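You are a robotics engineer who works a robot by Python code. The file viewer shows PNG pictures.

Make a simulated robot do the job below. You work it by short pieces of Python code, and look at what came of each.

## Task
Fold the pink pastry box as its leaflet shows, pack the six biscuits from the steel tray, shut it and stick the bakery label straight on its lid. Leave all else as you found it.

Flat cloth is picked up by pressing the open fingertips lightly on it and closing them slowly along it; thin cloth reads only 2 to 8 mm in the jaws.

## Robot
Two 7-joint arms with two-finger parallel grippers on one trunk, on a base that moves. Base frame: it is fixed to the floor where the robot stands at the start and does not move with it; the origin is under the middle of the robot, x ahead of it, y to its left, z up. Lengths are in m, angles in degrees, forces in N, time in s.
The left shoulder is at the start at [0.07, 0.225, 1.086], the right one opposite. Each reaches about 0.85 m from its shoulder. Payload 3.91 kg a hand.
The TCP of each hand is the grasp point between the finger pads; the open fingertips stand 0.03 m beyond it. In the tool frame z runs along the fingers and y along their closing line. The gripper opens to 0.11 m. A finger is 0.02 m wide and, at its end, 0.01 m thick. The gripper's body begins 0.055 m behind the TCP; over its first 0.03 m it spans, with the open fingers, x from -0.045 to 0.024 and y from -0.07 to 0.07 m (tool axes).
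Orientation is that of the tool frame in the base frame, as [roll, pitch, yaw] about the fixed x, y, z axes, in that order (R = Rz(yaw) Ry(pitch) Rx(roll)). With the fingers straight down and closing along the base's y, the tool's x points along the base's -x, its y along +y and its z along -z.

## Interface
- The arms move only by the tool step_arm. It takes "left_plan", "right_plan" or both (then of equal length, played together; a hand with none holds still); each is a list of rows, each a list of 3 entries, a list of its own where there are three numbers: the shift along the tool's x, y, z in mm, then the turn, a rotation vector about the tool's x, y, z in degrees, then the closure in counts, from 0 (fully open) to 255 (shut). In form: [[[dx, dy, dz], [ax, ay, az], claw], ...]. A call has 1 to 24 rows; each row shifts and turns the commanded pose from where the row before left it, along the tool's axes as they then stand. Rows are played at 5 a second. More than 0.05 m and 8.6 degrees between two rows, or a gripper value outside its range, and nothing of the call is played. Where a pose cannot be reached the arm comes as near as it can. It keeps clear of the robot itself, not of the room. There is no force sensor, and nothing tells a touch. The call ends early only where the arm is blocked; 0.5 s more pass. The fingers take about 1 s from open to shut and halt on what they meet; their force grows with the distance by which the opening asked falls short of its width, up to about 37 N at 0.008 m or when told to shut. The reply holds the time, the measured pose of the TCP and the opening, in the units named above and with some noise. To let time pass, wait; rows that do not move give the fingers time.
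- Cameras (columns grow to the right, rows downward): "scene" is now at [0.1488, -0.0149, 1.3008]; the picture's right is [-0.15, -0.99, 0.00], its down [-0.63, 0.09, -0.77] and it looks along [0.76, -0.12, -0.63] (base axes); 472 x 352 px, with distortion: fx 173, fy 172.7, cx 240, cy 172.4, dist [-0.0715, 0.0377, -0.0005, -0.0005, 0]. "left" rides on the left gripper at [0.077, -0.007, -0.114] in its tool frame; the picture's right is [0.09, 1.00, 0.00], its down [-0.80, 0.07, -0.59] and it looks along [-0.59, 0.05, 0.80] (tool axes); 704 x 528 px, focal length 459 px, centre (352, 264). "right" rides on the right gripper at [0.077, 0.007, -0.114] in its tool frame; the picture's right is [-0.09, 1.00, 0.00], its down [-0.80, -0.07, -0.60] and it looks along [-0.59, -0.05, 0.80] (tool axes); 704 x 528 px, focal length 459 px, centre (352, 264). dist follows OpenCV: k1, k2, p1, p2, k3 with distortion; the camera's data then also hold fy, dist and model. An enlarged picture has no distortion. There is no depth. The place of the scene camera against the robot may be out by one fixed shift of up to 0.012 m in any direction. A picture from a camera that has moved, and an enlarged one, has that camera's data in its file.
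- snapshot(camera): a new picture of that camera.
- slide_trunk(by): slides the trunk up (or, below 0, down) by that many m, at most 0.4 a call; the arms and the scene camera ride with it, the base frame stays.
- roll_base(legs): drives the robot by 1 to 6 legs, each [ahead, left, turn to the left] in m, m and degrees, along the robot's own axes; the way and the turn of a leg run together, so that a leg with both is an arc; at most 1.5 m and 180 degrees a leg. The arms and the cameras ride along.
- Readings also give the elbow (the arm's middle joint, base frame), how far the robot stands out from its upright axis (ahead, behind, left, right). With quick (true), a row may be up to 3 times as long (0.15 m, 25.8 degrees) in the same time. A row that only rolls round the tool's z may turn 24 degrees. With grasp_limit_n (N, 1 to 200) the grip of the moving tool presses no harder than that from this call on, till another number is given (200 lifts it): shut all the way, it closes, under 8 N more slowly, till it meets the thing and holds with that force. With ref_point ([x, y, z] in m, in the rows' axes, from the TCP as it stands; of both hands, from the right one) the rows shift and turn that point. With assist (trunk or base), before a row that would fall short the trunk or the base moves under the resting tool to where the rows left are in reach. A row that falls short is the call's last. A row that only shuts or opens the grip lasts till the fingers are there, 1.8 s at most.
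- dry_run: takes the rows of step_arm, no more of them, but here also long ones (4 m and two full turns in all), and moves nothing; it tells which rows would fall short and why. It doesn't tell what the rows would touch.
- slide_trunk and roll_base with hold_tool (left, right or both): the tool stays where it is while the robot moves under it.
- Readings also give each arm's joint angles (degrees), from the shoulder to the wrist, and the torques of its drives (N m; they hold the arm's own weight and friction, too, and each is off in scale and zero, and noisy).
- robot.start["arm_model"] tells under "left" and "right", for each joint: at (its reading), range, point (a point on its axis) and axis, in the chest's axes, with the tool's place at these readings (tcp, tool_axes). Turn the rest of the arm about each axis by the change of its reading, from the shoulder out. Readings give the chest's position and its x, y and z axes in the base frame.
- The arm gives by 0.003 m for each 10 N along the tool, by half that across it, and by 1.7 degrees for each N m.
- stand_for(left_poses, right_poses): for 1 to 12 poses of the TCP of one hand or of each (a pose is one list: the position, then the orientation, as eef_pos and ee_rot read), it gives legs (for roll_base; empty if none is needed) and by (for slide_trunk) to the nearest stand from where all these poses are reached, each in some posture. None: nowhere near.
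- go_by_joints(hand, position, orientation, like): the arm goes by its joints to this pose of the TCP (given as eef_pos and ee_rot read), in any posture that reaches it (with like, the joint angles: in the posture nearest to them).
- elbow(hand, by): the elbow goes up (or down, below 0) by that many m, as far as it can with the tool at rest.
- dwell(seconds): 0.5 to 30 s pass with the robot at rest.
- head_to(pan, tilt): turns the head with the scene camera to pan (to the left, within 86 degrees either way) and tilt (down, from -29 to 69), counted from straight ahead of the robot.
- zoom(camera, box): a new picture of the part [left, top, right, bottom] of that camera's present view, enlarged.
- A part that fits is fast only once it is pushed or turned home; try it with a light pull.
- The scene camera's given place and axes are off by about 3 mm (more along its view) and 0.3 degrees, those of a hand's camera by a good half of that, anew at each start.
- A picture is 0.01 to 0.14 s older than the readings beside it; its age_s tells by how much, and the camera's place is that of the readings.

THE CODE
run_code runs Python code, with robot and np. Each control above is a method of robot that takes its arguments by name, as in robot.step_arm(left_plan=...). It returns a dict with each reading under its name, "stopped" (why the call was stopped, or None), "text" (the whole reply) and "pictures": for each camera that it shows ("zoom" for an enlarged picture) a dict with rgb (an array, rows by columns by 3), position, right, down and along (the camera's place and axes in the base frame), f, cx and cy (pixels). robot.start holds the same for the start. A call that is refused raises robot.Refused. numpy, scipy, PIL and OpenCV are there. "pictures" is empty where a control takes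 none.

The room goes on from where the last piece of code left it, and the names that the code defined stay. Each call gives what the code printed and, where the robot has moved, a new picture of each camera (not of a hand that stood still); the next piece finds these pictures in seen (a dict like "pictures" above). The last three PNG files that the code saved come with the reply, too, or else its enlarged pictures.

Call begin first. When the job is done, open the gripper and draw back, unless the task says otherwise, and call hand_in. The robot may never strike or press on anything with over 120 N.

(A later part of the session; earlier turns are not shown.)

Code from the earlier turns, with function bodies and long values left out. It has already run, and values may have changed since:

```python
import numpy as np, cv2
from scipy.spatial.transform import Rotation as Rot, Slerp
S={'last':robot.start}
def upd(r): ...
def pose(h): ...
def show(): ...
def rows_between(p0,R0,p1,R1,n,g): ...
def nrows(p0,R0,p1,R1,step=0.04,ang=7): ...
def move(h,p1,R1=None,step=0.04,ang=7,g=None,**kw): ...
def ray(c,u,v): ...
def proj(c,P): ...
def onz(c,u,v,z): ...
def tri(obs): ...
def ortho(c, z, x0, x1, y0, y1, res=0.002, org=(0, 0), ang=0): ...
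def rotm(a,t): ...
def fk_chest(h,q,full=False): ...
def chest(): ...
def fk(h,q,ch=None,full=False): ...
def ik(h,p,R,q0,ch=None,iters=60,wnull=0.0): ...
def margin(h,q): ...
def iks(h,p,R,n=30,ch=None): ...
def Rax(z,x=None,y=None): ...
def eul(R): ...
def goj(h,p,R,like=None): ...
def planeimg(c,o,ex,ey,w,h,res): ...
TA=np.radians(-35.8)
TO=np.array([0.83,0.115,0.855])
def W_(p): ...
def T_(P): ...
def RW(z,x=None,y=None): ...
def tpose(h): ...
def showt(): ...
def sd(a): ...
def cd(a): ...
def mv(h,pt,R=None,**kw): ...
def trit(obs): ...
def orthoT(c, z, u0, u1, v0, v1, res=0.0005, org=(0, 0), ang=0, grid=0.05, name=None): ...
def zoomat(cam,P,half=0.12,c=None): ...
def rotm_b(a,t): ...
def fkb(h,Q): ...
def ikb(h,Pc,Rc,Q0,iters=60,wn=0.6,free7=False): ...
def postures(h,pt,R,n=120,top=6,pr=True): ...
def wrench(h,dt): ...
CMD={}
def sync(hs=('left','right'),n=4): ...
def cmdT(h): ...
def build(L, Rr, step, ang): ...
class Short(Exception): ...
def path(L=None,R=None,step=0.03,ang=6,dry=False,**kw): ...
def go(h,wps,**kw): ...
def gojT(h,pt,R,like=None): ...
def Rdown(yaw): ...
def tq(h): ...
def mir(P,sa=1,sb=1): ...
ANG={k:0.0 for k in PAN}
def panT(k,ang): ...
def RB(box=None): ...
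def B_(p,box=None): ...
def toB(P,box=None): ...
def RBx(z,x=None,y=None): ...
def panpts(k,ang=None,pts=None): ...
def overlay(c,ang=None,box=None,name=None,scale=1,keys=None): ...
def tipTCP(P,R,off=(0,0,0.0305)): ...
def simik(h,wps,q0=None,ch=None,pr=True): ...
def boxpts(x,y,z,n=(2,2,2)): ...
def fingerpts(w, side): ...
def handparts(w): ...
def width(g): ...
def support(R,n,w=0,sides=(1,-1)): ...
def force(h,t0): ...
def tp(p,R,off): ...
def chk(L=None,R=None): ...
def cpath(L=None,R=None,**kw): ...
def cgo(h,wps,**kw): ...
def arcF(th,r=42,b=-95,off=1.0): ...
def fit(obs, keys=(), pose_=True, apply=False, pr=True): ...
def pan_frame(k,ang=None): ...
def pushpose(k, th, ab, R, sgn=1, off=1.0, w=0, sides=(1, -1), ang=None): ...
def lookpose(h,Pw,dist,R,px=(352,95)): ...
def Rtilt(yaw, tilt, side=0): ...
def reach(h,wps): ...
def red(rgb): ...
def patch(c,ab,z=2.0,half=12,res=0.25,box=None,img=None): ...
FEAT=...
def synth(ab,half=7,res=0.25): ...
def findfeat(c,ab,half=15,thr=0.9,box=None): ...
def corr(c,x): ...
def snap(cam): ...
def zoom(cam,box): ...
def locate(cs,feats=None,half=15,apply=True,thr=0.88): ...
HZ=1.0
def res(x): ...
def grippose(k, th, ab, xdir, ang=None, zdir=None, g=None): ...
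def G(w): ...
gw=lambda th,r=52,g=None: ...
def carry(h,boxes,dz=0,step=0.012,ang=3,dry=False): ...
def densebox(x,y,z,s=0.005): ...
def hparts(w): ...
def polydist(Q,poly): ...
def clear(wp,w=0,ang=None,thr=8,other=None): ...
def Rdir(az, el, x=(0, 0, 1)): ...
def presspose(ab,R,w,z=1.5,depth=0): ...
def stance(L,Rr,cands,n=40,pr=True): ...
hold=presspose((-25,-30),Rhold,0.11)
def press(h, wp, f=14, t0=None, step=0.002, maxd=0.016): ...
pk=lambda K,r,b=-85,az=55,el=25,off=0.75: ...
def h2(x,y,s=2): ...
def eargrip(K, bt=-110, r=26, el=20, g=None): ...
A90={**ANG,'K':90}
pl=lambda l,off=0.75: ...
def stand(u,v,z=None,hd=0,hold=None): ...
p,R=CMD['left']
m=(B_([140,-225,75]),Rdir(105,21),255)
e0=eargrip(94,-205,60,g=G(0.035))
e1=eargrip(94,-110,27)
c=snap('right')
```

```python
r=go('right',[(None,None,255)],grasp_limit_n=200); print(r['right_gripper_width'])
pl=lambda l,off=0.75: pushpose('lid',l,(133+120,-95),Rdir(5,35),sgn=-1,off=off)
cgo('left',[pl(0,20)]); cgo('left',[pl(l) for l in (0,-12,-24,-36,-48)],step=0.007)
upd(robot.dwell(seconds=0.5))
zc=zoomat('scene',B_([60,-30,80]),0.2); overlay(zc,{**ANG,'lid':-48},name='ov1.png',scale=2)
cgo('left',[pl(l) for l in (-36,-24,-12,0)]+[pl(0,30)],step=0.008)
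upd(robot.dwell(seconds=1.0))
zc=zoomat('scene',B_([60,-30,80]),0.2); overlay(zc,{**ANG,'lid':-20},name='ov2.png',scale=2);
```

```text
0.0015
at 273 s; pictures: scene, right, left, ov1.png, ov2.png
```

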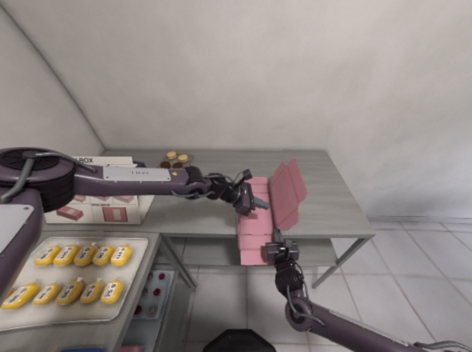

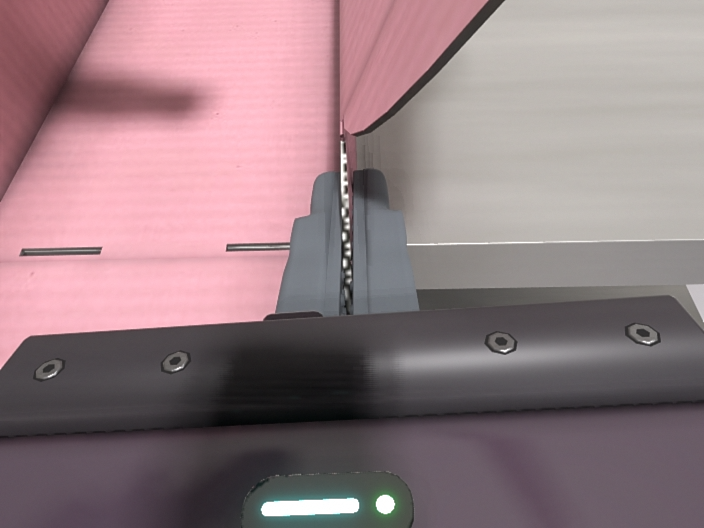

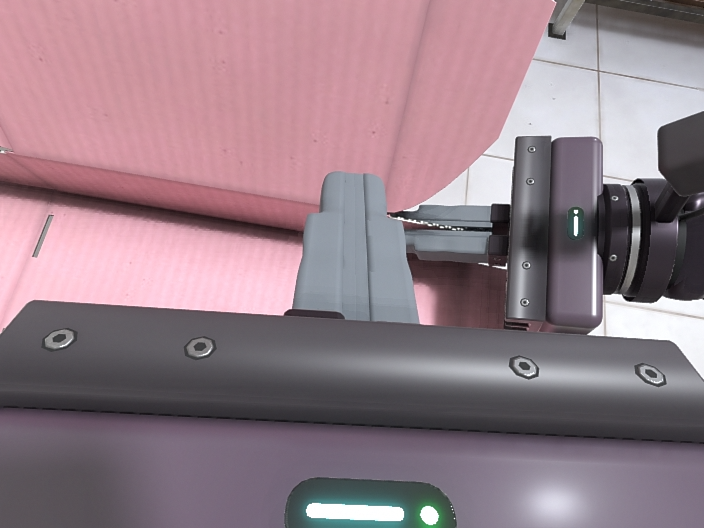

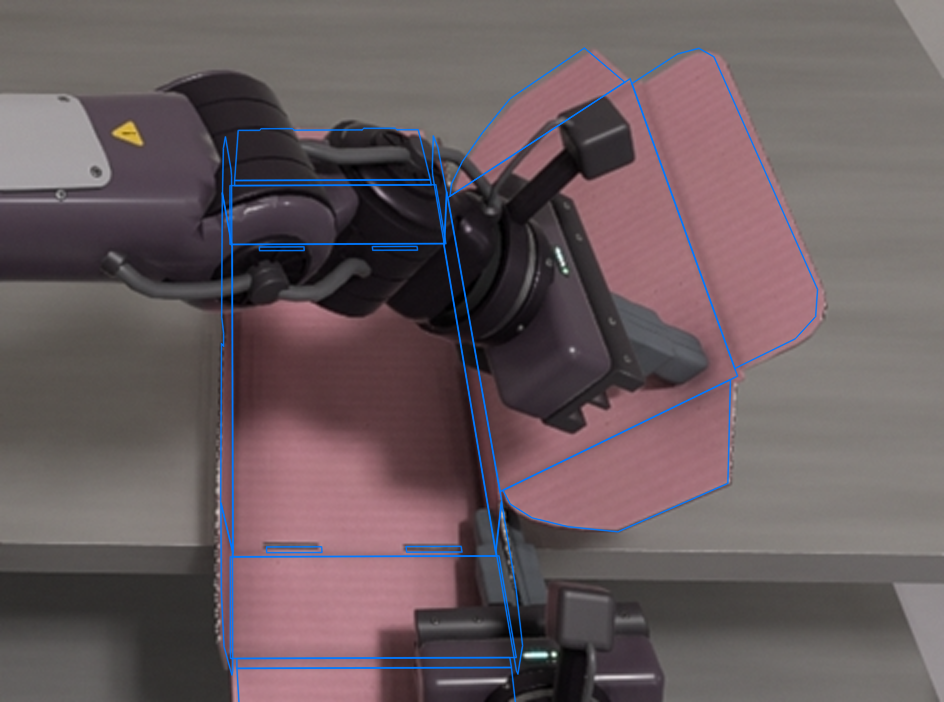

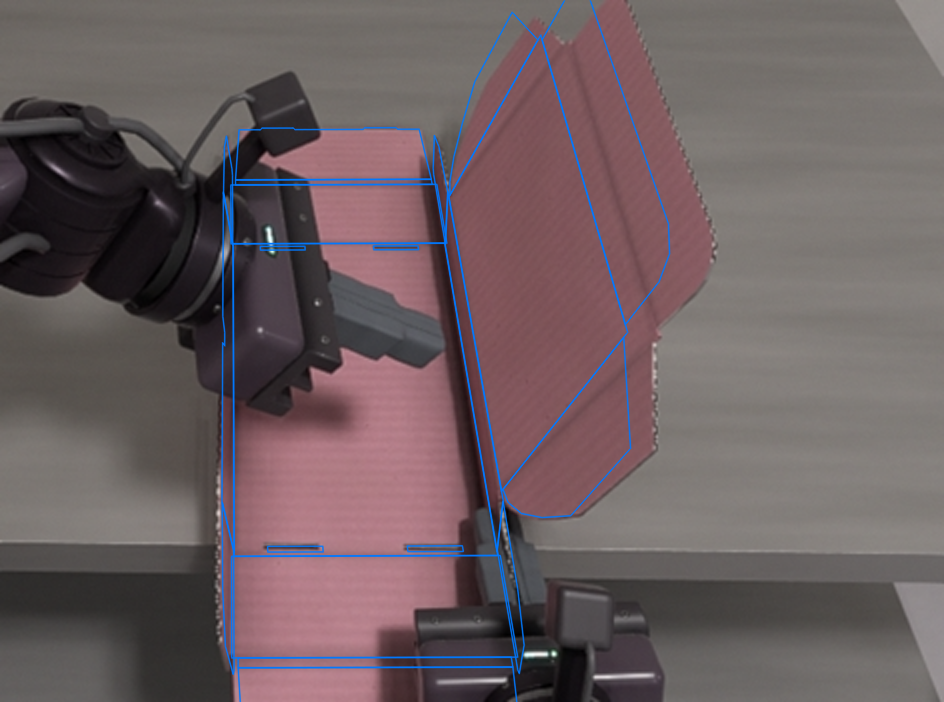

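```python
ANG['lid']=-27
go('right',[(None,None,G(0.035))])
cpath(L=[(B_([-150,20,200]),Rdir(0,50),255)],R=[eargrip(94,-200,62)],step=0.02)
cgo('right',[(B_([40,-215,130]),Rdir(100,45),None)])
upd(robot.dwell(seconds=1.0))
zc=zoomat('scene',B_([30,-30,70]),0.19); overlay(zc,name='ov2.png',scale=2)
c=snap('right'); overlay(c,name='ov1.png',scale=1.5);
```

```text
at 279 s; pictures: scene, right, left, ov2.png, ov1.png
```

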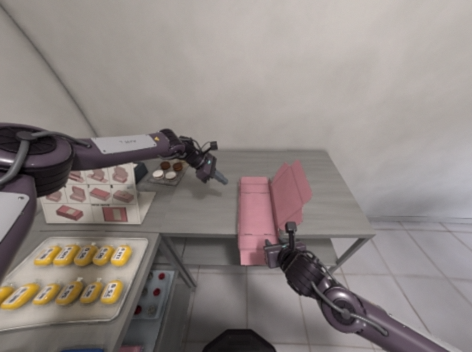

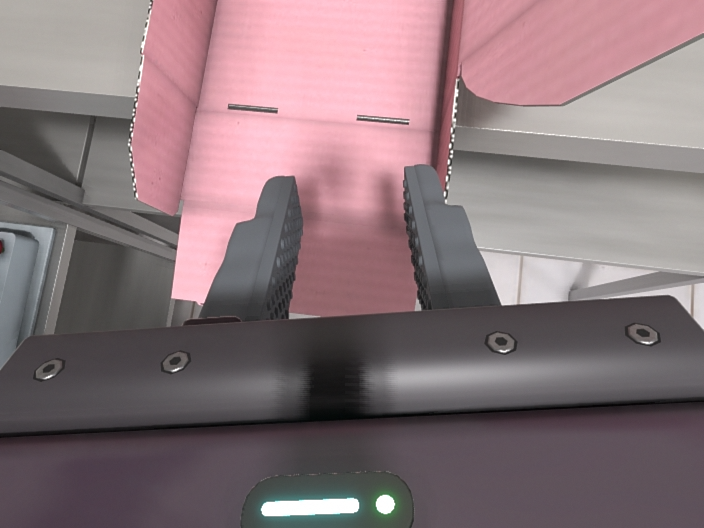

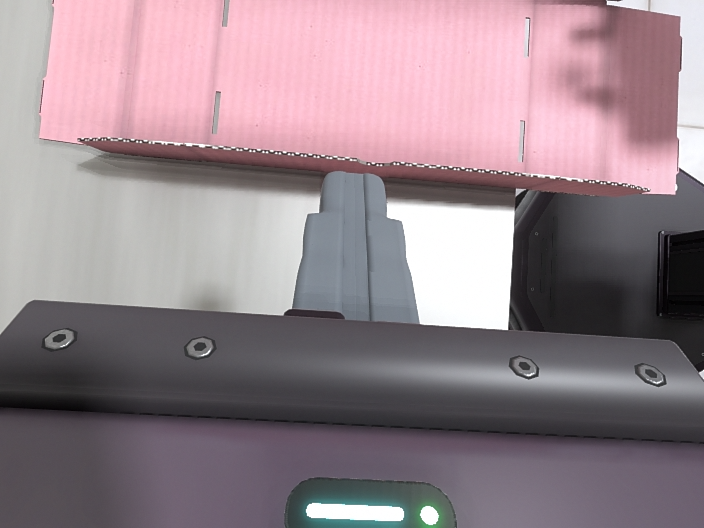

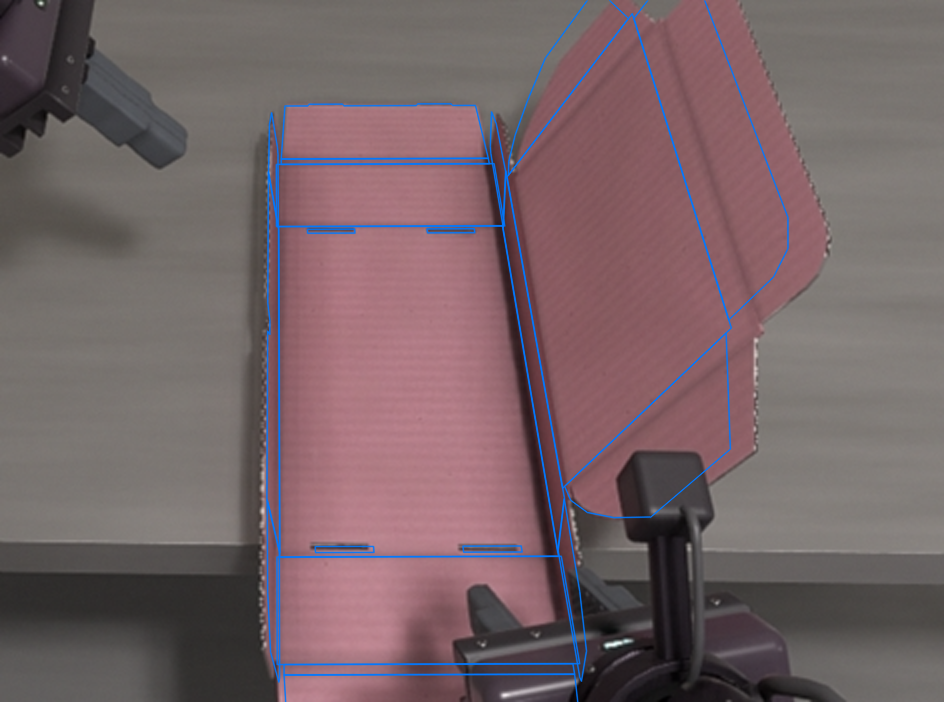

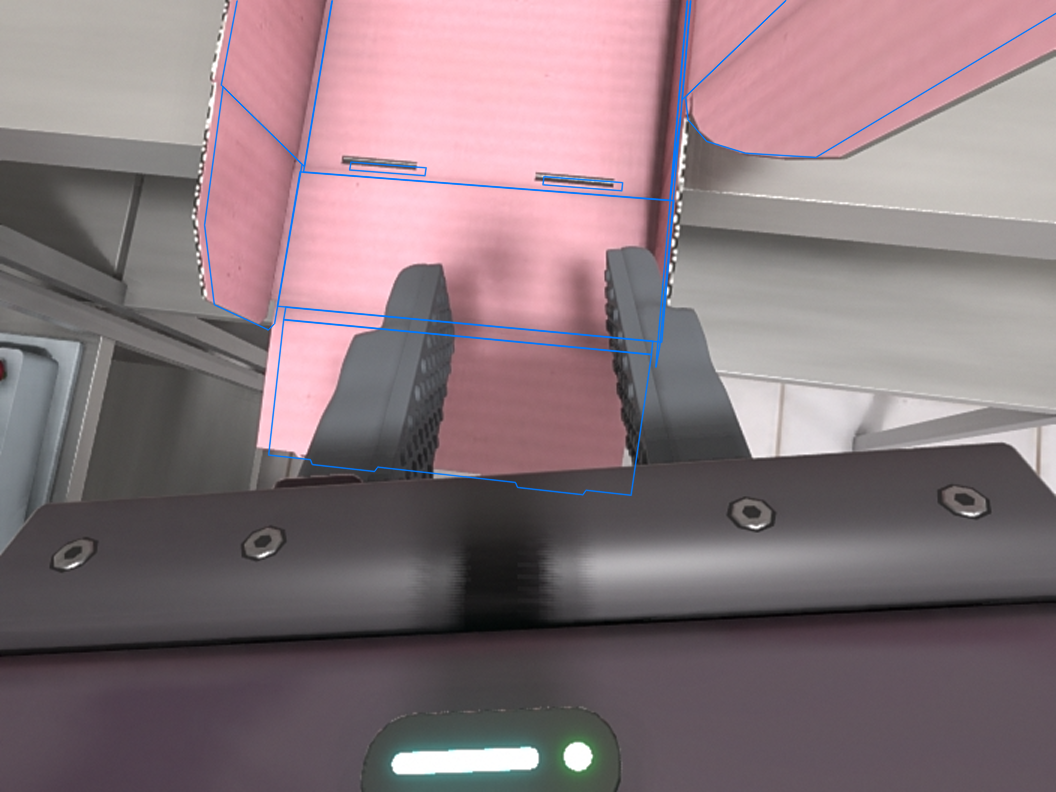

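```python
SLF=FEAT[:8]
def Emap(c):
    if '_E' not in c:
        g=cv2.cvtColor(c['rgb'],cv2.COLOR_RGB2GRAY).astype(np.float32)
        c['_E']=cv2.GaussianBlur(np.abs(g-cv2.GaussianBlur(g,(0,0),2.5)),(0,0),0.9)
    return c['_E']
EDG={'F':[('F',(-133,-114),(-133,-12)),('F',(-133,12),(-133,114))],'tuck':[('tuck',(333,-85),(333,85))]}
for s,n in ((1,'L'),(-1,'R')):
    for sa,wn in ((-1,'F'),(1,'K')):
        k='e'+wn+n; EDG[k]=[(k,(sa*131.7,s*120),(sa*128.5,s*164)),(k,(sa*128.5,s*164),(sa*117,s*187))]
    EDG['d'+n]=[('d'+n,(259.5,s*158),(276,s*113))]
def escore(cams,edges,ang,box=None):
    tot=[]
    for c in cams:
        E=Emap(c); H,Wd=E.shape
        for k,p0,p1 in edges:
            t=np.linspace(0,1,max(5,int(np.hypot(p1[0]-p0[0],p1[1]-p0[1])*1.5)))[:,None]
            uv=proj(c,B_(panpts(k,ang,list(np.array(p0)*(1-t)+np.array(p1)*t)),box)).astype(np.float32)
            tot.append(np.minimum(cv2.remap(E,uv[None,:,0],uv[None,:,1],cv2.INTER_LINEAR)[0],35))
    return np.concatenate(tot).mean()
def scan(cams,key,ek=None,rng_=15,apply=True,step=0.25):
    edges=sum([EDG[k] for k in (ek or [key])],[]); th=ANG[key]+np.arange(-rng_,rng_+1e-6,step)
    per=[np.array([escore([c],edges,{**ANG,key:t}) for t in th]) for c in cams]; sc=np.mean(per,0)
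    b=float(th[np.argmax(sc)]); print(key,'%.1f'%b,'peak %.1f med %.1f'%(sc.max(),np.median(sc)),'per cam',[(round(float(th[np.argmax(p)]),1),round(float(p.max()))) for p in per])
    if apply: ANG[key]=b
    return b
cl=snap('left'); locate([c,cl],SLF)
scan([c,cl,zc],'F'); scan([c,zc],'K',['eKR','eKL']); scan([zc],'lid',['tuck','dR'])
overlay(c,name='ov1.png',scale=1.5);
```

```text
features 8
{'u': 0.1131, 'v': -0.4202, 'yaw': -90.6473} {} res mm [ 1.1  0.7  0.5  0.6 -0.3  0.7 -0.2  1.1  0.1 -0.9 -0.2  0.2 -0.2 -0.2 -0.4  0.6  0.   0.  -0. ]
F 83.2 peak 17.4 med 2.5 per cam [(82.7, 5), (83.7, 35), (83.9, 14)]
K 89.2 peak 13.8 med 4.4 per cam [(89.2, 15), (89.2, 13)]
lid -26.8 peak 10.8 med 1.0 per cam [(-26.8, 11)]
at 279 s; pictures: ov1.png
```

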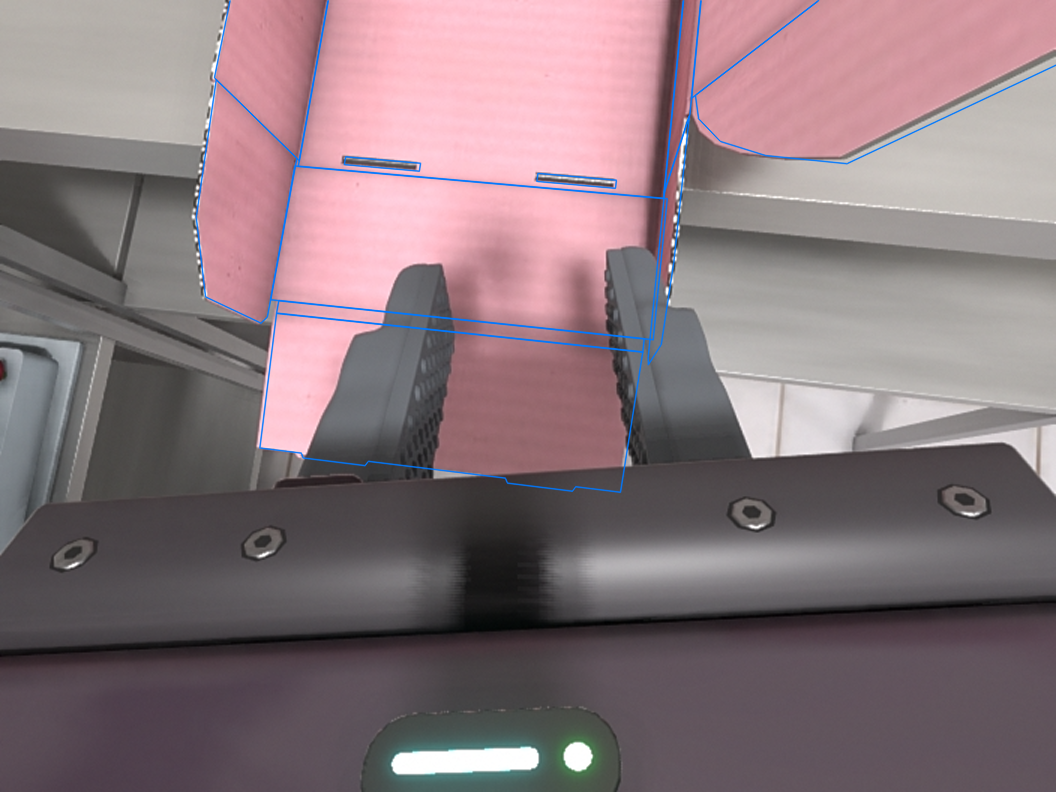

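```python
def wallgrip(F,bt=-80,r=24,el=55,back=0,g=None):
    Rm,t=panT('F',{**ANG,'F':F}); z=Rm@np.array([sd(el),cd(el),0]); x=Rm@np.array([-1,0,0.])
    R=RBx(z,x=x); return (tipTCP(B_(Rm@np.array([-76-r,bt,HZ])+t),R,(0,0,0.0305+back/1000)),R,g)
for F in (83,110,133): print(F,T_(wallgrip(F)[0]),clear(wallgrip(F),0.002,{**ANG,'F':F},thr=12,other=(CMD['left'],0)))
wps=[wallgrip(83,back=60,g=G(0.03)),wallgrip(83)]+[wallgrip(F) for F in (95,107,120,133)]
print(go('right',wps,dry=True)['text']); simik('right',wps);
```

```text
83 [ 0.0165 -0.3371  0.0496] {'f+:F': 0.2, 'f+:eFR': 0.8, 'f-:F': 0.2, 'f-:eFR': 0.8, 'hands': 71.0}
110 [ 0.0162 -0.3598  0.047 ] {'f+:F': 0.2, 'f+:eFR': 0.8, 'f-:F': 0.3, 'f-:eFR': 0.8, 'hands': 119.0}
133 [ 0.0161 -0.3765  0.0368] {'body:dR': 8.0, 'f+:table': 9.1, 'f+:floor': 7.4, 'f+:F': 0.2, 'f+:eFR': 0.8, 'f-:F': 0.2, 'f-:eFR': 0.8, 'hands': 153.0}
every row is in reach
right [-0.018 -0.331  0.098] [  30.   16.  -62.  100.  -11.  -89. -110.] err 0.0000 mg 26 elb [-0.28 -0.63  0.22]
right [ 0.017 -0.337  0.05 ] [ 36.  16. -65.  88. -25. -79. -94.] err 0.0000 mg 36 elb [-0.26 -0.63  0.23]
right [ 0.016 -0.347  0.05 ] [ 35.  23. -63.  93. -30. -66. -83.] err 0.0000 mg 46 elb [-0.27 -0.66  0.24]
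right [ 0.016 -0.357  0.048] [ 34.  30. -63.  97. -27. -53. -79.] err 0.0000 mg 47 elb [-0.28 -0.7   0.25]
right [ 0.016 -0.368  0.043] [ 30.  36. -62.  98. -20. -37. -77.] err 0.0000 mg 46 elb [-0.3  -0.72  0.25]
right [ 0.016 -0.377  0.037] [ 25.  39. -59.  96. -15. -21. -75.] err 0.0000 mg 48 elb [-0.32 -0.74  0.25]
at 279 s; pictures: scene
```

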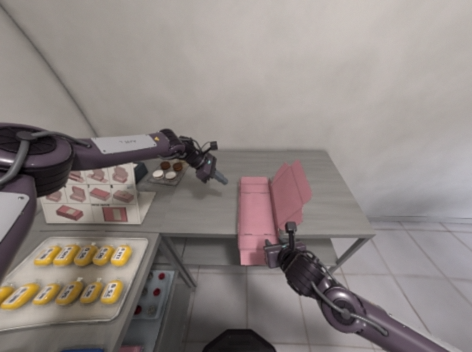

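```python
cgo('left',[(B_([-170,50,200]),Rdir(0,50),255)])
def overbendF(top,back_to=90):
    F0=ANG['F']
    cgo('right',[wallgrip(F0,back=65,g=G(0.03))]); cgo('right',[wallgrip(F0)],step=0.015)
    r=go('right',[(None,None,255)],grasp_limit_n=25); print('w',r['right_gripper_width'])
    cgo('right',[wallgrip(F) for F in np.linspace(F0,top,7)[1:]],ang=4)
    upd(robot.dwell(seconds=0.5))
    z=zoomat('scene',B_([0,-30,40]),0.17); overlay(z,{**ANG,'F':top},name='ov1.png',scale=2)
    go('right',[wallgrip(F) for F in np.linspace(top,back_to,5)[1:]],ang=5)
    go('right',[(None,None,G(0.03))]); go('right',[wallgrip(back_to,back=70)],step=0.02)
    upd(robot.dwell(seconds=1.0)); ANG['F']=back_to
overbendF(133)
cl=snap('left'); c=snap('right'); locate([cl,c],SLF); scan([cl],'F'); overlay(cl,name='ov2.png',scale=1.5);
```

```text
w 0.0015
features 5
{'u': 0.1115, 'v': -0.4182, 'yaw': -90.7926} {} res mm [ 0.6  0.5  1.  -0.4  0.7 -0.6 -1.  -0.9  0.1 -1.2 -0.   0.  -0. ]
F 89.8 peak 34.9 med 2.3 per cam [(89.8, 35)]
at 296 s; pictures: scene, right, left, ov1.png, ov2.png
```

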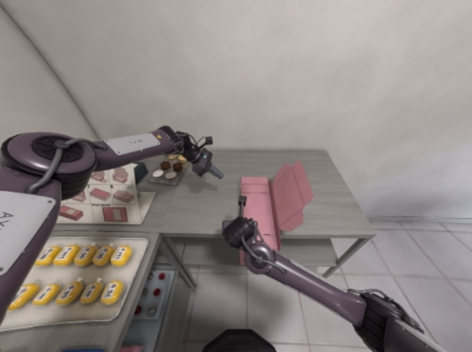

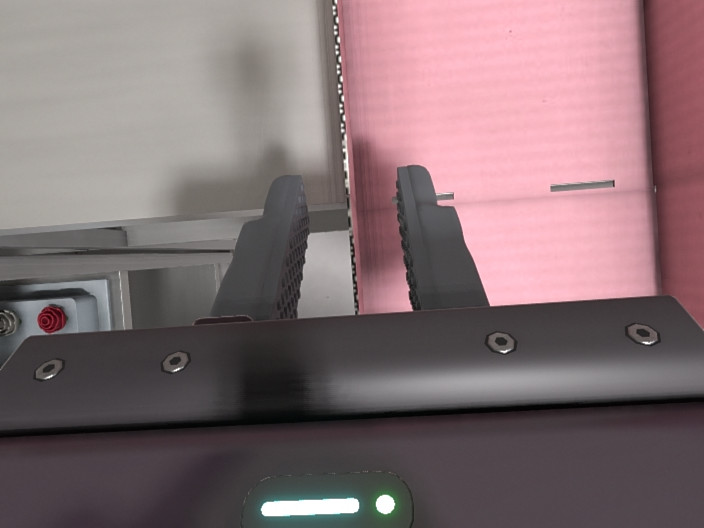

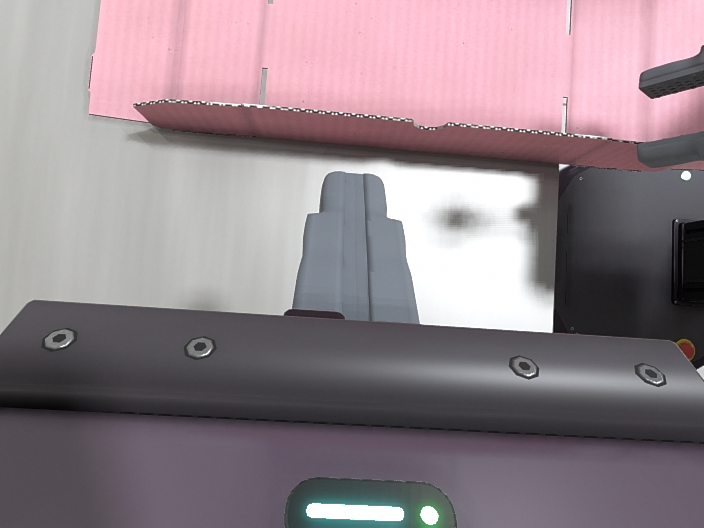

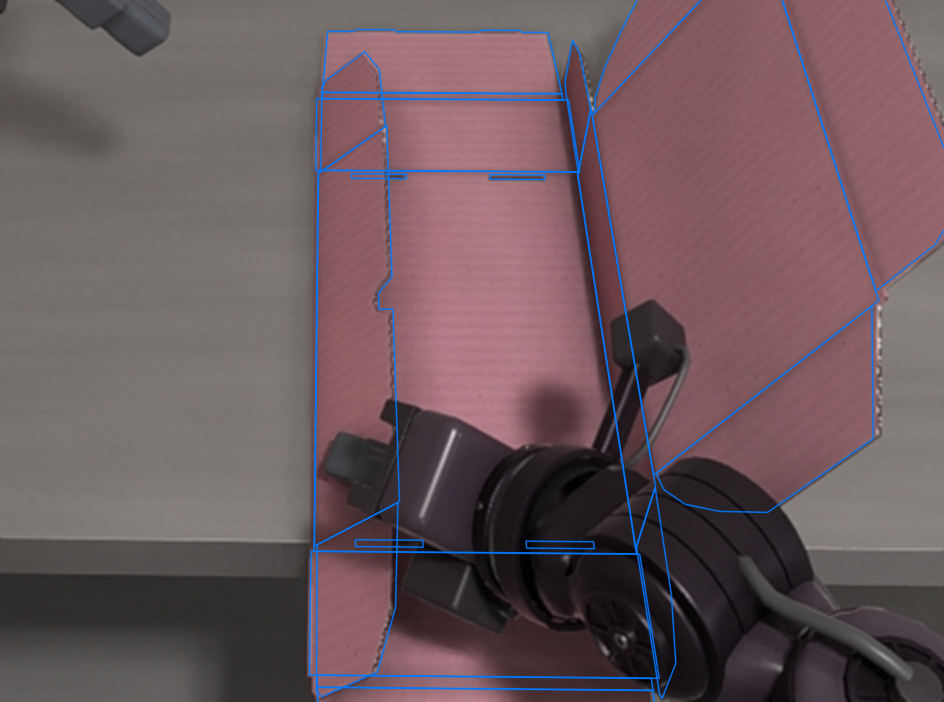

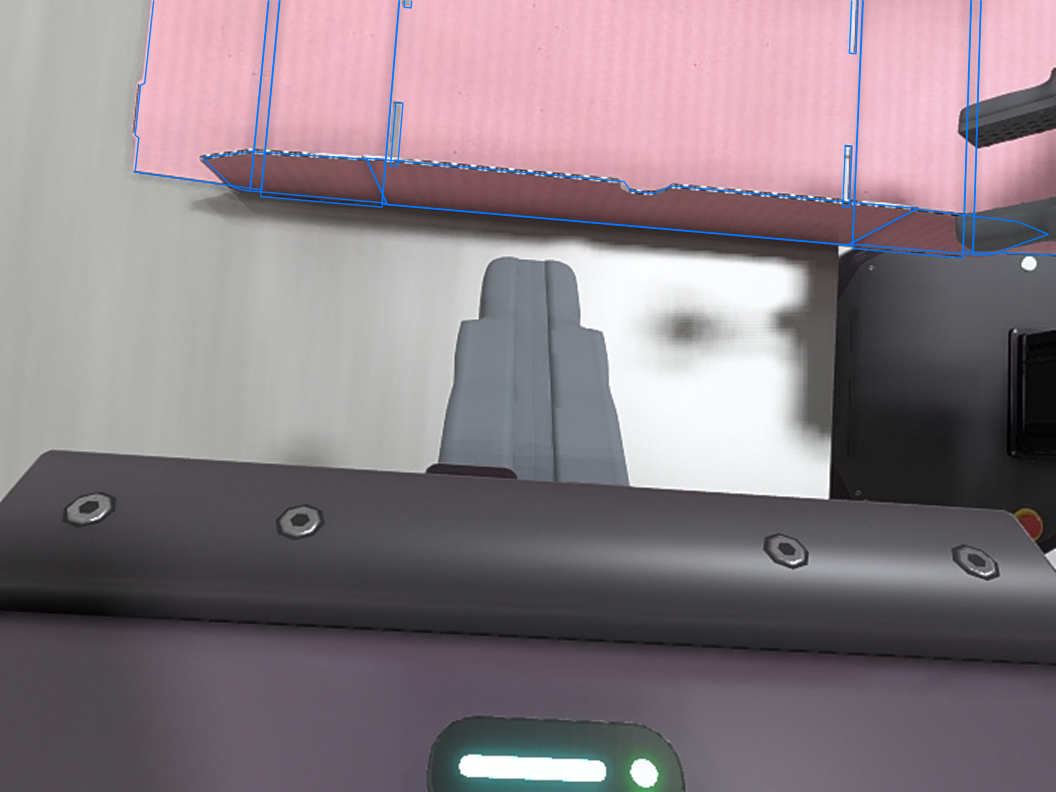

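```python
SB=-1; HP_,HH='right','left'
def Rn(az,el,x=(0,0,1)):
    # az given for the near side at -b; mirrored when the near side is +b
    return Rdir(az if SB<0 else -az,el,x=(x[0],x[1]*(1 if SB<0 else -1),x[2]))
def Bn(p): return B_([p[0],p[1]*(1 if SB<0 else -1),p[2]])
def earpush(wn,th,off=0.75,h=20,rho=55,lift=0):
    sa=-1 if wn=='F' else 1; k='e'+wn+('R' if SB<0 else 'L')
    az=np.interp(th,[0,90,135],[68,90,108] if wn=='F' else [125,100,85]); el=np.interp(th,[0,135],[58,58] if wn=='F' else [50,58])
    w=pushpose(k,th,(sa*(76+h),SB*(116+rho)),Rn(az,el),off=off); return (w[0]+[0,0,lift/1000],w[1],255)
def holdn(ab=(-10,50),el=68): return presspose((ab[0],ab[1]*(1 if SB<0 else -1)),Rn(0,el,x=(0,0,-1)),0.11)
hold=holdn(); print(clear(hold,0.11,thr=12))
for wn in 'FK':
    k='e'+wn+'R'
    for th in (0,45,90,133):
        w=earpush(wn,th); print(k,th,T_(w[0]),clear(w,0,{**ANG,k:th,**({'eFR':90} if wn=='K' else {})},thr=10,other=(hold,0.11)))
wF=[earpush('F',0,20,lift=60)]+[earpush('F',t) for t in (0,45,90,133)]; wK=[earpush('K',0,20,lift=0)]+[earpush('K',t) for t in (0,45,90,133)]
print(go('right',wF,dry=True)['text']); print(go('right',wK,dry=True)['text']); print(go('left',[(hold[0]+[0,0,0.1],hold[1],0),hold],dry=True)['text'])
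```

```text
{'f+:table': 1.5, 'f+:floor': -0.3, 'f+:sL': 5.1, 'f-:table': 1.5, 'f-:floor': -0.3}
eFR 0 [-0.0736 -0.3217  0.0352] {'f+:eFR': -0.2, 'f+:sR': 9.2, 'f-:eFR': 7.8, 'hands': 145.0}
eFR 45 [-0.0651 -0.3656  0.0405] {'f+:eFR': -0.0, 'f+:sR': 7.5, 'f+:rR': 9.5, 'f-:eFR': 3.8, 'f-:sR': 7.5, 'hands': 136.0}
eFR 90 [-0.0296 -0.3951  0.0418] {'f+:eFR': -0.0, 'f+:sR': 8.9, 'f-:eFR': -0.0, 'f-:sR': 8.9, 'hands': 98.0}
eFR 133 [ 0.0124 -0.3961  0.0405] {'f+:table': 9.3, 'f+:floor': 7.6, 'f+:eFR': 2.8, 'f-:table': 9.3, 'f-:floor': 7.6, 'f-:eFR': -0.0, 'hands': 56.0}
eKR 0 [-0.0778 -0.5142  0.0368] {'f+:eKR': 6.0, 'f-:eKR': 0.0, 'hands': 169.0}
eKR 45 [-0.0662 -0.4696  0.0391] {'f+:eKR': 2.1, 'f+:sR': 7.1, 'f-:eKR': -0.2, 'f-:sR': 7.1, 'f-:rR': 9.9, 'hands': 142.0}
eKR 90 [-0.0314 -0.4354  0.0406] {'f+:eKR': -0.2, 'f+:sR': 8.0, 'f-:eKR': 0.7, 'f-:sR': 8.0, 'hands': 101.0}
eKR 133 [ 0.0089 -0.4425  0.0408] {'body:dR': 6.3, 'f+:table': 9.7, 'f+:floor': 7.9, 'f+:eKR': -0.0, 'f-:table': 9.7, 'f-:floor': 7.9, 'f-:eKR': 4.4, 'hands': 64.0}
every row is in reach
every row is in reach
left hand would fall short: row 2, 3 (row 2: joint 3 at its end (1 is at the shoulder); short by 0.006 m and 5.0 degrees; the last pose is in reach with the trunk moved by -0.1 m; with assist the robot looks for a place from which the rows are in reach)
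at 296 s; pictures: scene
```

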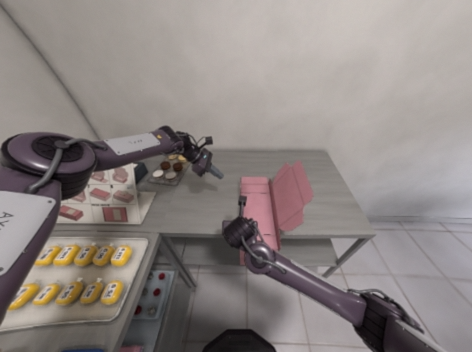

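```python
def holdn(ab=(-10,50),el=68,up=1): return presspose((ab[0],ab[1]*(1 if SB<0 else -1)),Rn(0,el,x=(0,0,up)),0.11)
hold=holdn((0,45),65); print(clear(hold,0.11,thr=12))
for wn in 'FK': print(clear(earpush(wn,133),0,thr=0,other=(hold,0.11)))
stance([(hold[0]+[0,0,0.1],hold[1],0),hold],wF+wK,[(u,v,z,0) for u in (-0.43,-0.47) for v in (-0.35,-0.40) for z in (0.42,0.465)],n=30);
```

```text
{'body:F': 8.7, 'f+:table': 1.5, 'f+:floor': -0.3, 'f-:table': 1.5, 'f-:floor': -0.3, 'f-:sL': 9.9}
{'hands': 51.0}
{'hands': 57.0}
(-0.43, -0.35, 0.42, 0) [23.0, 1.0] [  93.    5. -107.   57.  -56.   26. -121.] [  30.   10.  -76.  112.   -0. -114.  -85.]
(-0.43, -0.35, 0.465, 0) [19.0, 7.0] [  88.    3. -109.   53.  -52.   25. -122.] [  28.   12.  -77.  108.   -5. -108.  -78.]
(-0.43, -0.4, 0.42, 0) [29.0, 1.0] [  94.   13. -108.   64.  -55.   26. -122.] [  32.    1.  -78.  103.    0. -114.  -83.]
(-0.43, -0.4, 0.465, 0) [28.0, 7.0] [  88.   12. -106.   60.  -54.   23. -127.] [  30.    2.  -79.   99.   -6. -108.  -76.]
(-0.47, -0.35, 0.42, 0) [11.0, 5.0] [  93.   -5. -116.   39.  -53.   38. -124.] [ 107.  -18. -121.  100.  -76.  -11.   50.]
(-0.47, -0.35, 0.465, 0) [5.0, 11.0] [  91.   -6. -128.   40.  -38.   42. -113.] [  32.   11.  -78.  103.    8. -104.  -91.]
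(-0.47, -0.4, 0.42, 0) [21.0, 4.0] [  94.    4. -115.   48.  -53.   36. -126.] [  33.    0.  -73.   99.   -1. -111.  -87.]
(-0.47, -0.4, 0.465, 0) [15.0, 10.0] [  89.    2. -114.   43.  -52.   34. -129.] [  32.    2.  -75.   94.   -3. -105.  -82.]
at 296 s; pictures: none, as the robot has not moved
```

```python
stand(-0.465,-0.385,hold='both')
go('right',[(None,None,255)])
cgo('left',[(hold[0]+[0,0,0.10],hold[1],0)]); 
cl=snap('left'); zc=zoomat('scene',B_([30,-30,70]),0.19); locate([cl,zc],SLF); scan([zc],'K',['eKL','eKR']); scan([zc],'lid',['tuck','dR'])
hold=holdn((0,45),65)
cgo('left',[(hold[0]+[0,0,0.02],hold[1],0)],step=0.02); tL=press('left',hold,10)
cgo('right',[earpush('F',0,18,lift=70),earpush('F',0,18)],step=0.02); showt()
```

```text
features 7
{'u': 0.1118, 'v': -0.417, 'yaw': -90.5527} {} res mm [-0.7  0.1 -0.8  0.  -0.  -1.7 -0.2 -0.5 -0.1  0.4 -2.   1.   0.2  0.9  0.   0.   0. ]
K 84.9 peak 17.2 med 7.0 per cam [(84.9, 17)]
lid -23.2 peak 10.3 med 0.8 per cam [(-23.2, 10)]
press left depth 0.004 F [-6.7  3.1 14.3] gap mm [-1.1 -2.3  0. ]
left T [ 0.1574 -0.416   0.0334] x [-0.01 -0.9   0.43] y [-1.    0.01 -0.  ] z [-0.   -0.43 -0.9 ] w 0.1097 q [80.8, -4.4, -132.7, 35.8, -29.1, 39.5, -114.1]
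right T [-0.0723 -0.3051  0.0347] x [ 0.78 -0.32  0.53] y [-0.38 -0.92 -0.  ] z [ 0.49 -0.2  -0.85] w 0.0 q [34.5, 4.2, -90.9, 89.4, 31.7, -98.0, -102.0]
t 309.7 chestT [-0.4608 -0.385   0.4661] hdg -35.8
at 310 s; pictures: scene, right, left, 402_zoom.png
```

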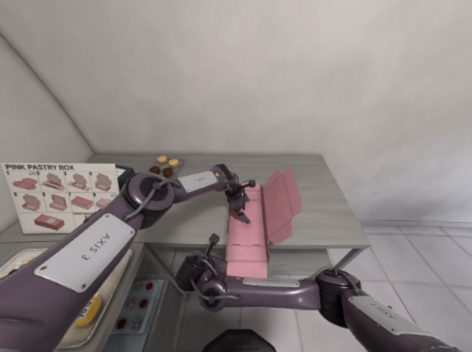

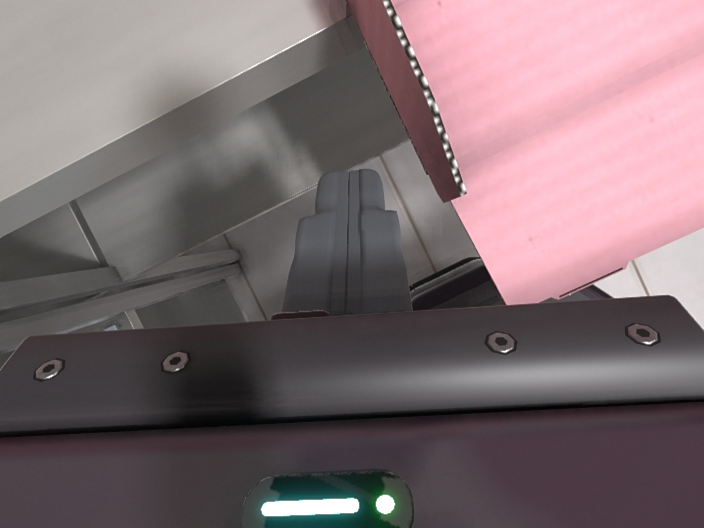

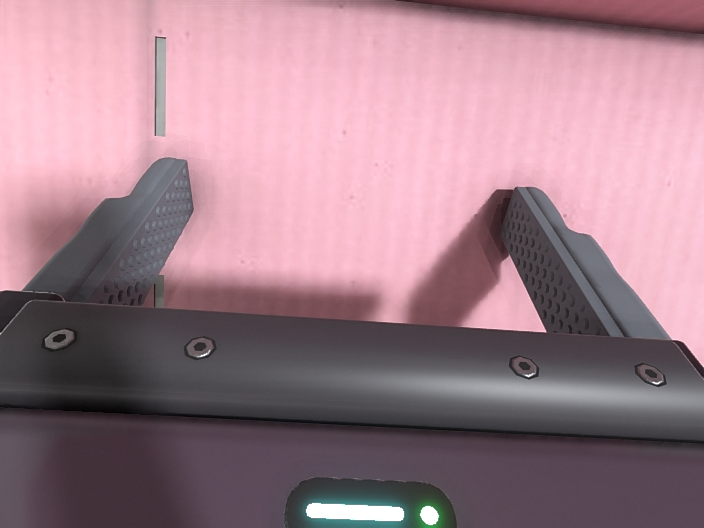

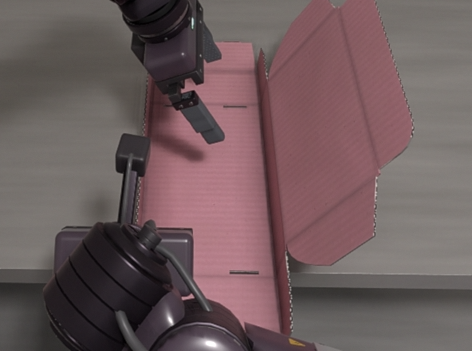

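```python
ANG['K']=88; ANG['lid']=-26
def foldear(wn,top,start=0,look=True):
    k='e'+wn+('R' if SB<0 else 'L')
    ths=list(np.arange(start,top-6,15))+[top]
    cgo(HP_,[earpush(wn,t) for t in ths],step=0.007,ang=4)
    upd(robot.dwell(seconds=0.5))
    c=snap(HP_); overlay(c,{**ANG,k:top},name='ov1.png',scale=1.3)
    go(HP_,[earpush(wn,t) for t in (top-15,top-30,85,72)],step=0.008)
    go(HP_,[earpush(wn,72,8,lift=55)],step=0.015); ANG[k]=90
    upd(robot.dwell(seconds=0.7))
foldear('F',134)
w=lookpose('right',Bn([0,-112,40]),0.24,Rn(90,60),px=(352,90)); print(T_(w[0]),clear(w,0,thr=20,other=(hold,0.11)))
cgo('right',[w]); upd(robot.dwell(seconds=0.7))
c=snap('right'); locate([c],SLF); scan([c],'F'); scan([c],'eFR'); scan([c],'K',['eKR']); overlay(c,name='ov2.png',scale=1.5);
```

```text
[-0.0695 -0.414   0.1352] {'hands': 132.0}
features 2
{'u': 0.1137, 'v': -0.4197, 'yaw': -91.029} {} res mm [-0.3  0.   0.3 -0.   0.  -0.1 -0. ]
F 87.2 peak 7.1 med 0.3 per cam [(87.2, 7)]
eFR 90.5 peak 34.7 med 7.1 per cam [(90.5, 35)]
K 85.2 peak 34.0 med 1.6 per cam [(85.2, 34)]
at 323 s; pictures: scene, right, ov1.png, ov2.png
```

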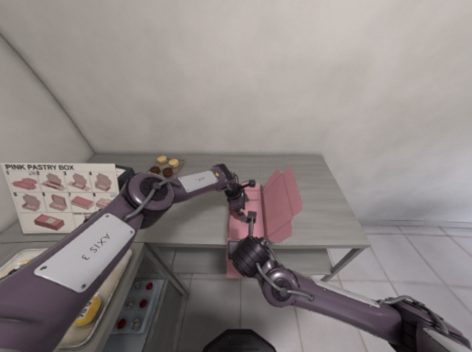

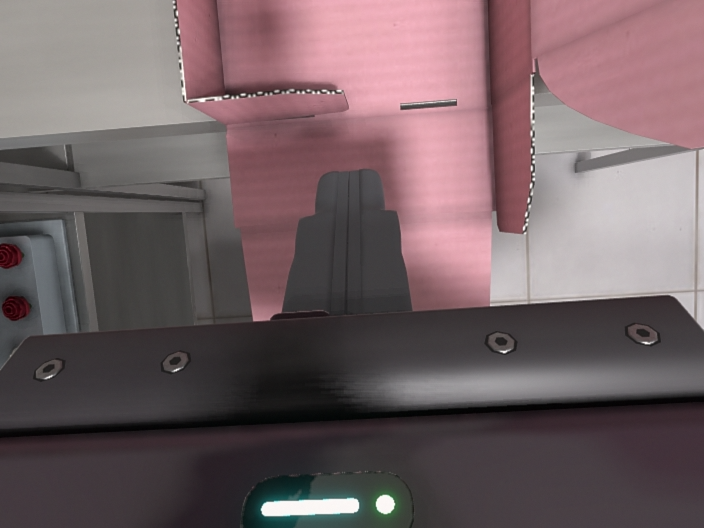

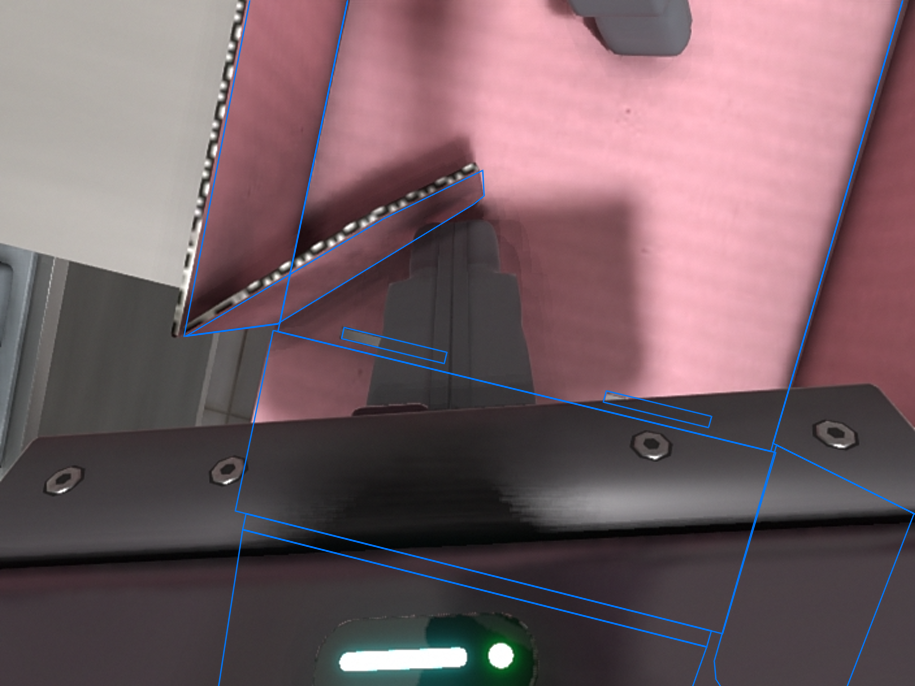

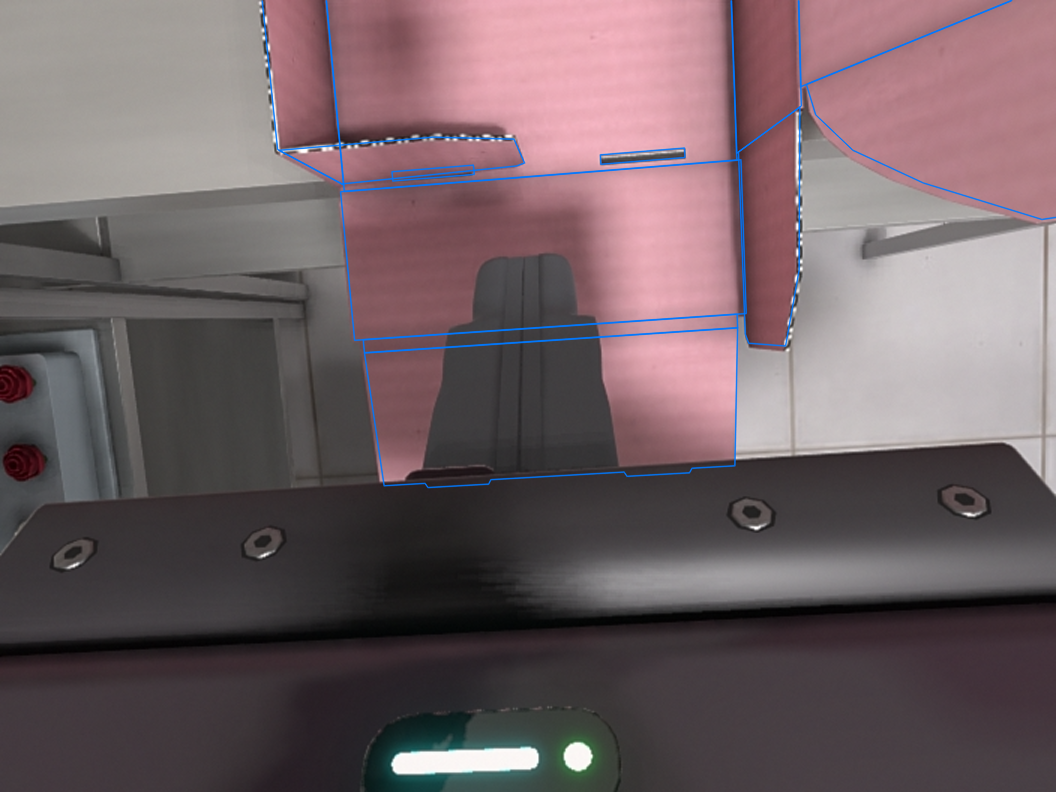

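```python
def meas():
    c=snap(HP_); locate([c],SLF); scan([c],'F'); scan([c],'eFR'); scan([c],'K',['eKR']); return c
upd(robot.dwell(seconds=30)); c=meas()
upd(robot.dwell(seconds=30)); c=meas()
zc=zoomat('scene',B_([30,-30,70]),0.19); scan([zc],'lid',['tuck','dR'])
```

```text
features 2
{'u': 0.114, 'v': -0.4199, 'yaw': -91.0778} {} res mm [-0.4  0.   0.4 -0.   0.  -0.  -0. ]
F 87.2 peak 7.1 med 0.3 per cam [(87.2, 7)]
eFR 90.5 peak 34.9 med 7.4 per cam [(90.5, 35)]
K 85.2 peak 34.2 med 1.6 per cam [(85.2, 34)]
features 1
F 87.2 peak 7.2 med 0.3 per cam [(87.2, 7)]
eFR 90.8 peak 35.0 med 7.5 per cam [(90.8, 35)]
K 85.5 peak 34.4 med 1.7 per cam [(85.5, 34)]
lid -23.0 peak 11.5 med 0.8 per cam [(-23.0, 12)]
at 383 s; pictures: scene, 430_zoom.png
```

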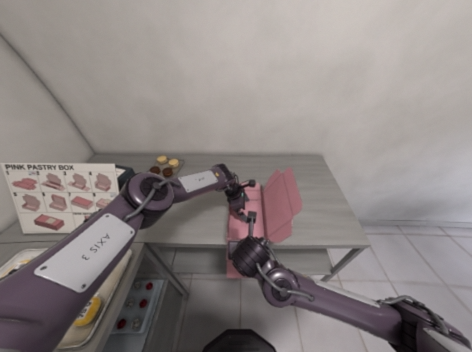

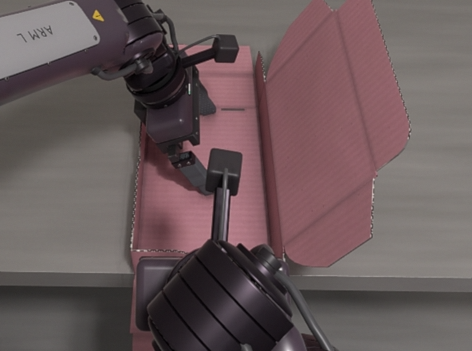

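```python
EDG['Fn']=[('F',(-133,-114),(-133,-40))]
w=lookpose('right',Bn([74,-125,40]),0.25,Rn(90,45),px=(352,90)); print(T_(w[0]),clear(w,0,thr=20,other=(hold,0.11)))
cgo('right',[w]); upd(robot.dwell(seconds=0.7)); c1=snap('right')
w=lookpose('right',Bn([-60,-112,40]),0.25,Rn(90,55),px=(352,90)); print(T_(w[0]),clear(w,0,thr=20,other=(hold,0.11)))
cgo('right',[w]); upd(robot.dwell(seconds=0.7)); c2=snap('right')
zc=zoomat('scene',B_([0,60,0]),0.1)
locate([c1,c2,zc],SLF+[(71,236.7)]); scan([c1],'K',['eKR']); scan([c2],'F',['Fn']); scan([c1,c2],'eFR')
overlay(c1,name='ov1.png',scale=1.5); overlay(c2,name='ov2.png',scale=1.5);
```

```text
[-0.1089 -0.4888  0.1227] {'hands': 186.0}
[-0.0775 -0.3554  0.1382] {'hands': 140.0}
features 6
{'u': 0.1143, 'v': -0.4187, 'yaw': -91.4519} {} res mm [-0.7  0.9 -0.1  1.  -0.3 -0.1  1.2  0.  -0.6 -1.3  0.6 -1.1  0.   0.  -0. ]
K 84.5 peak 25.5 med 3.9 per cam [(84.5, 26)]
F 88.0 peak 18.5 med 1.0 per cam [(88.0, 19)]
eFR 90.5 peak 34.0 med 6.3 per cam [(90.8, 35), (90.0, 34)]
at 388 s; pictures: scene, right, ov1.png, ov2.png
```

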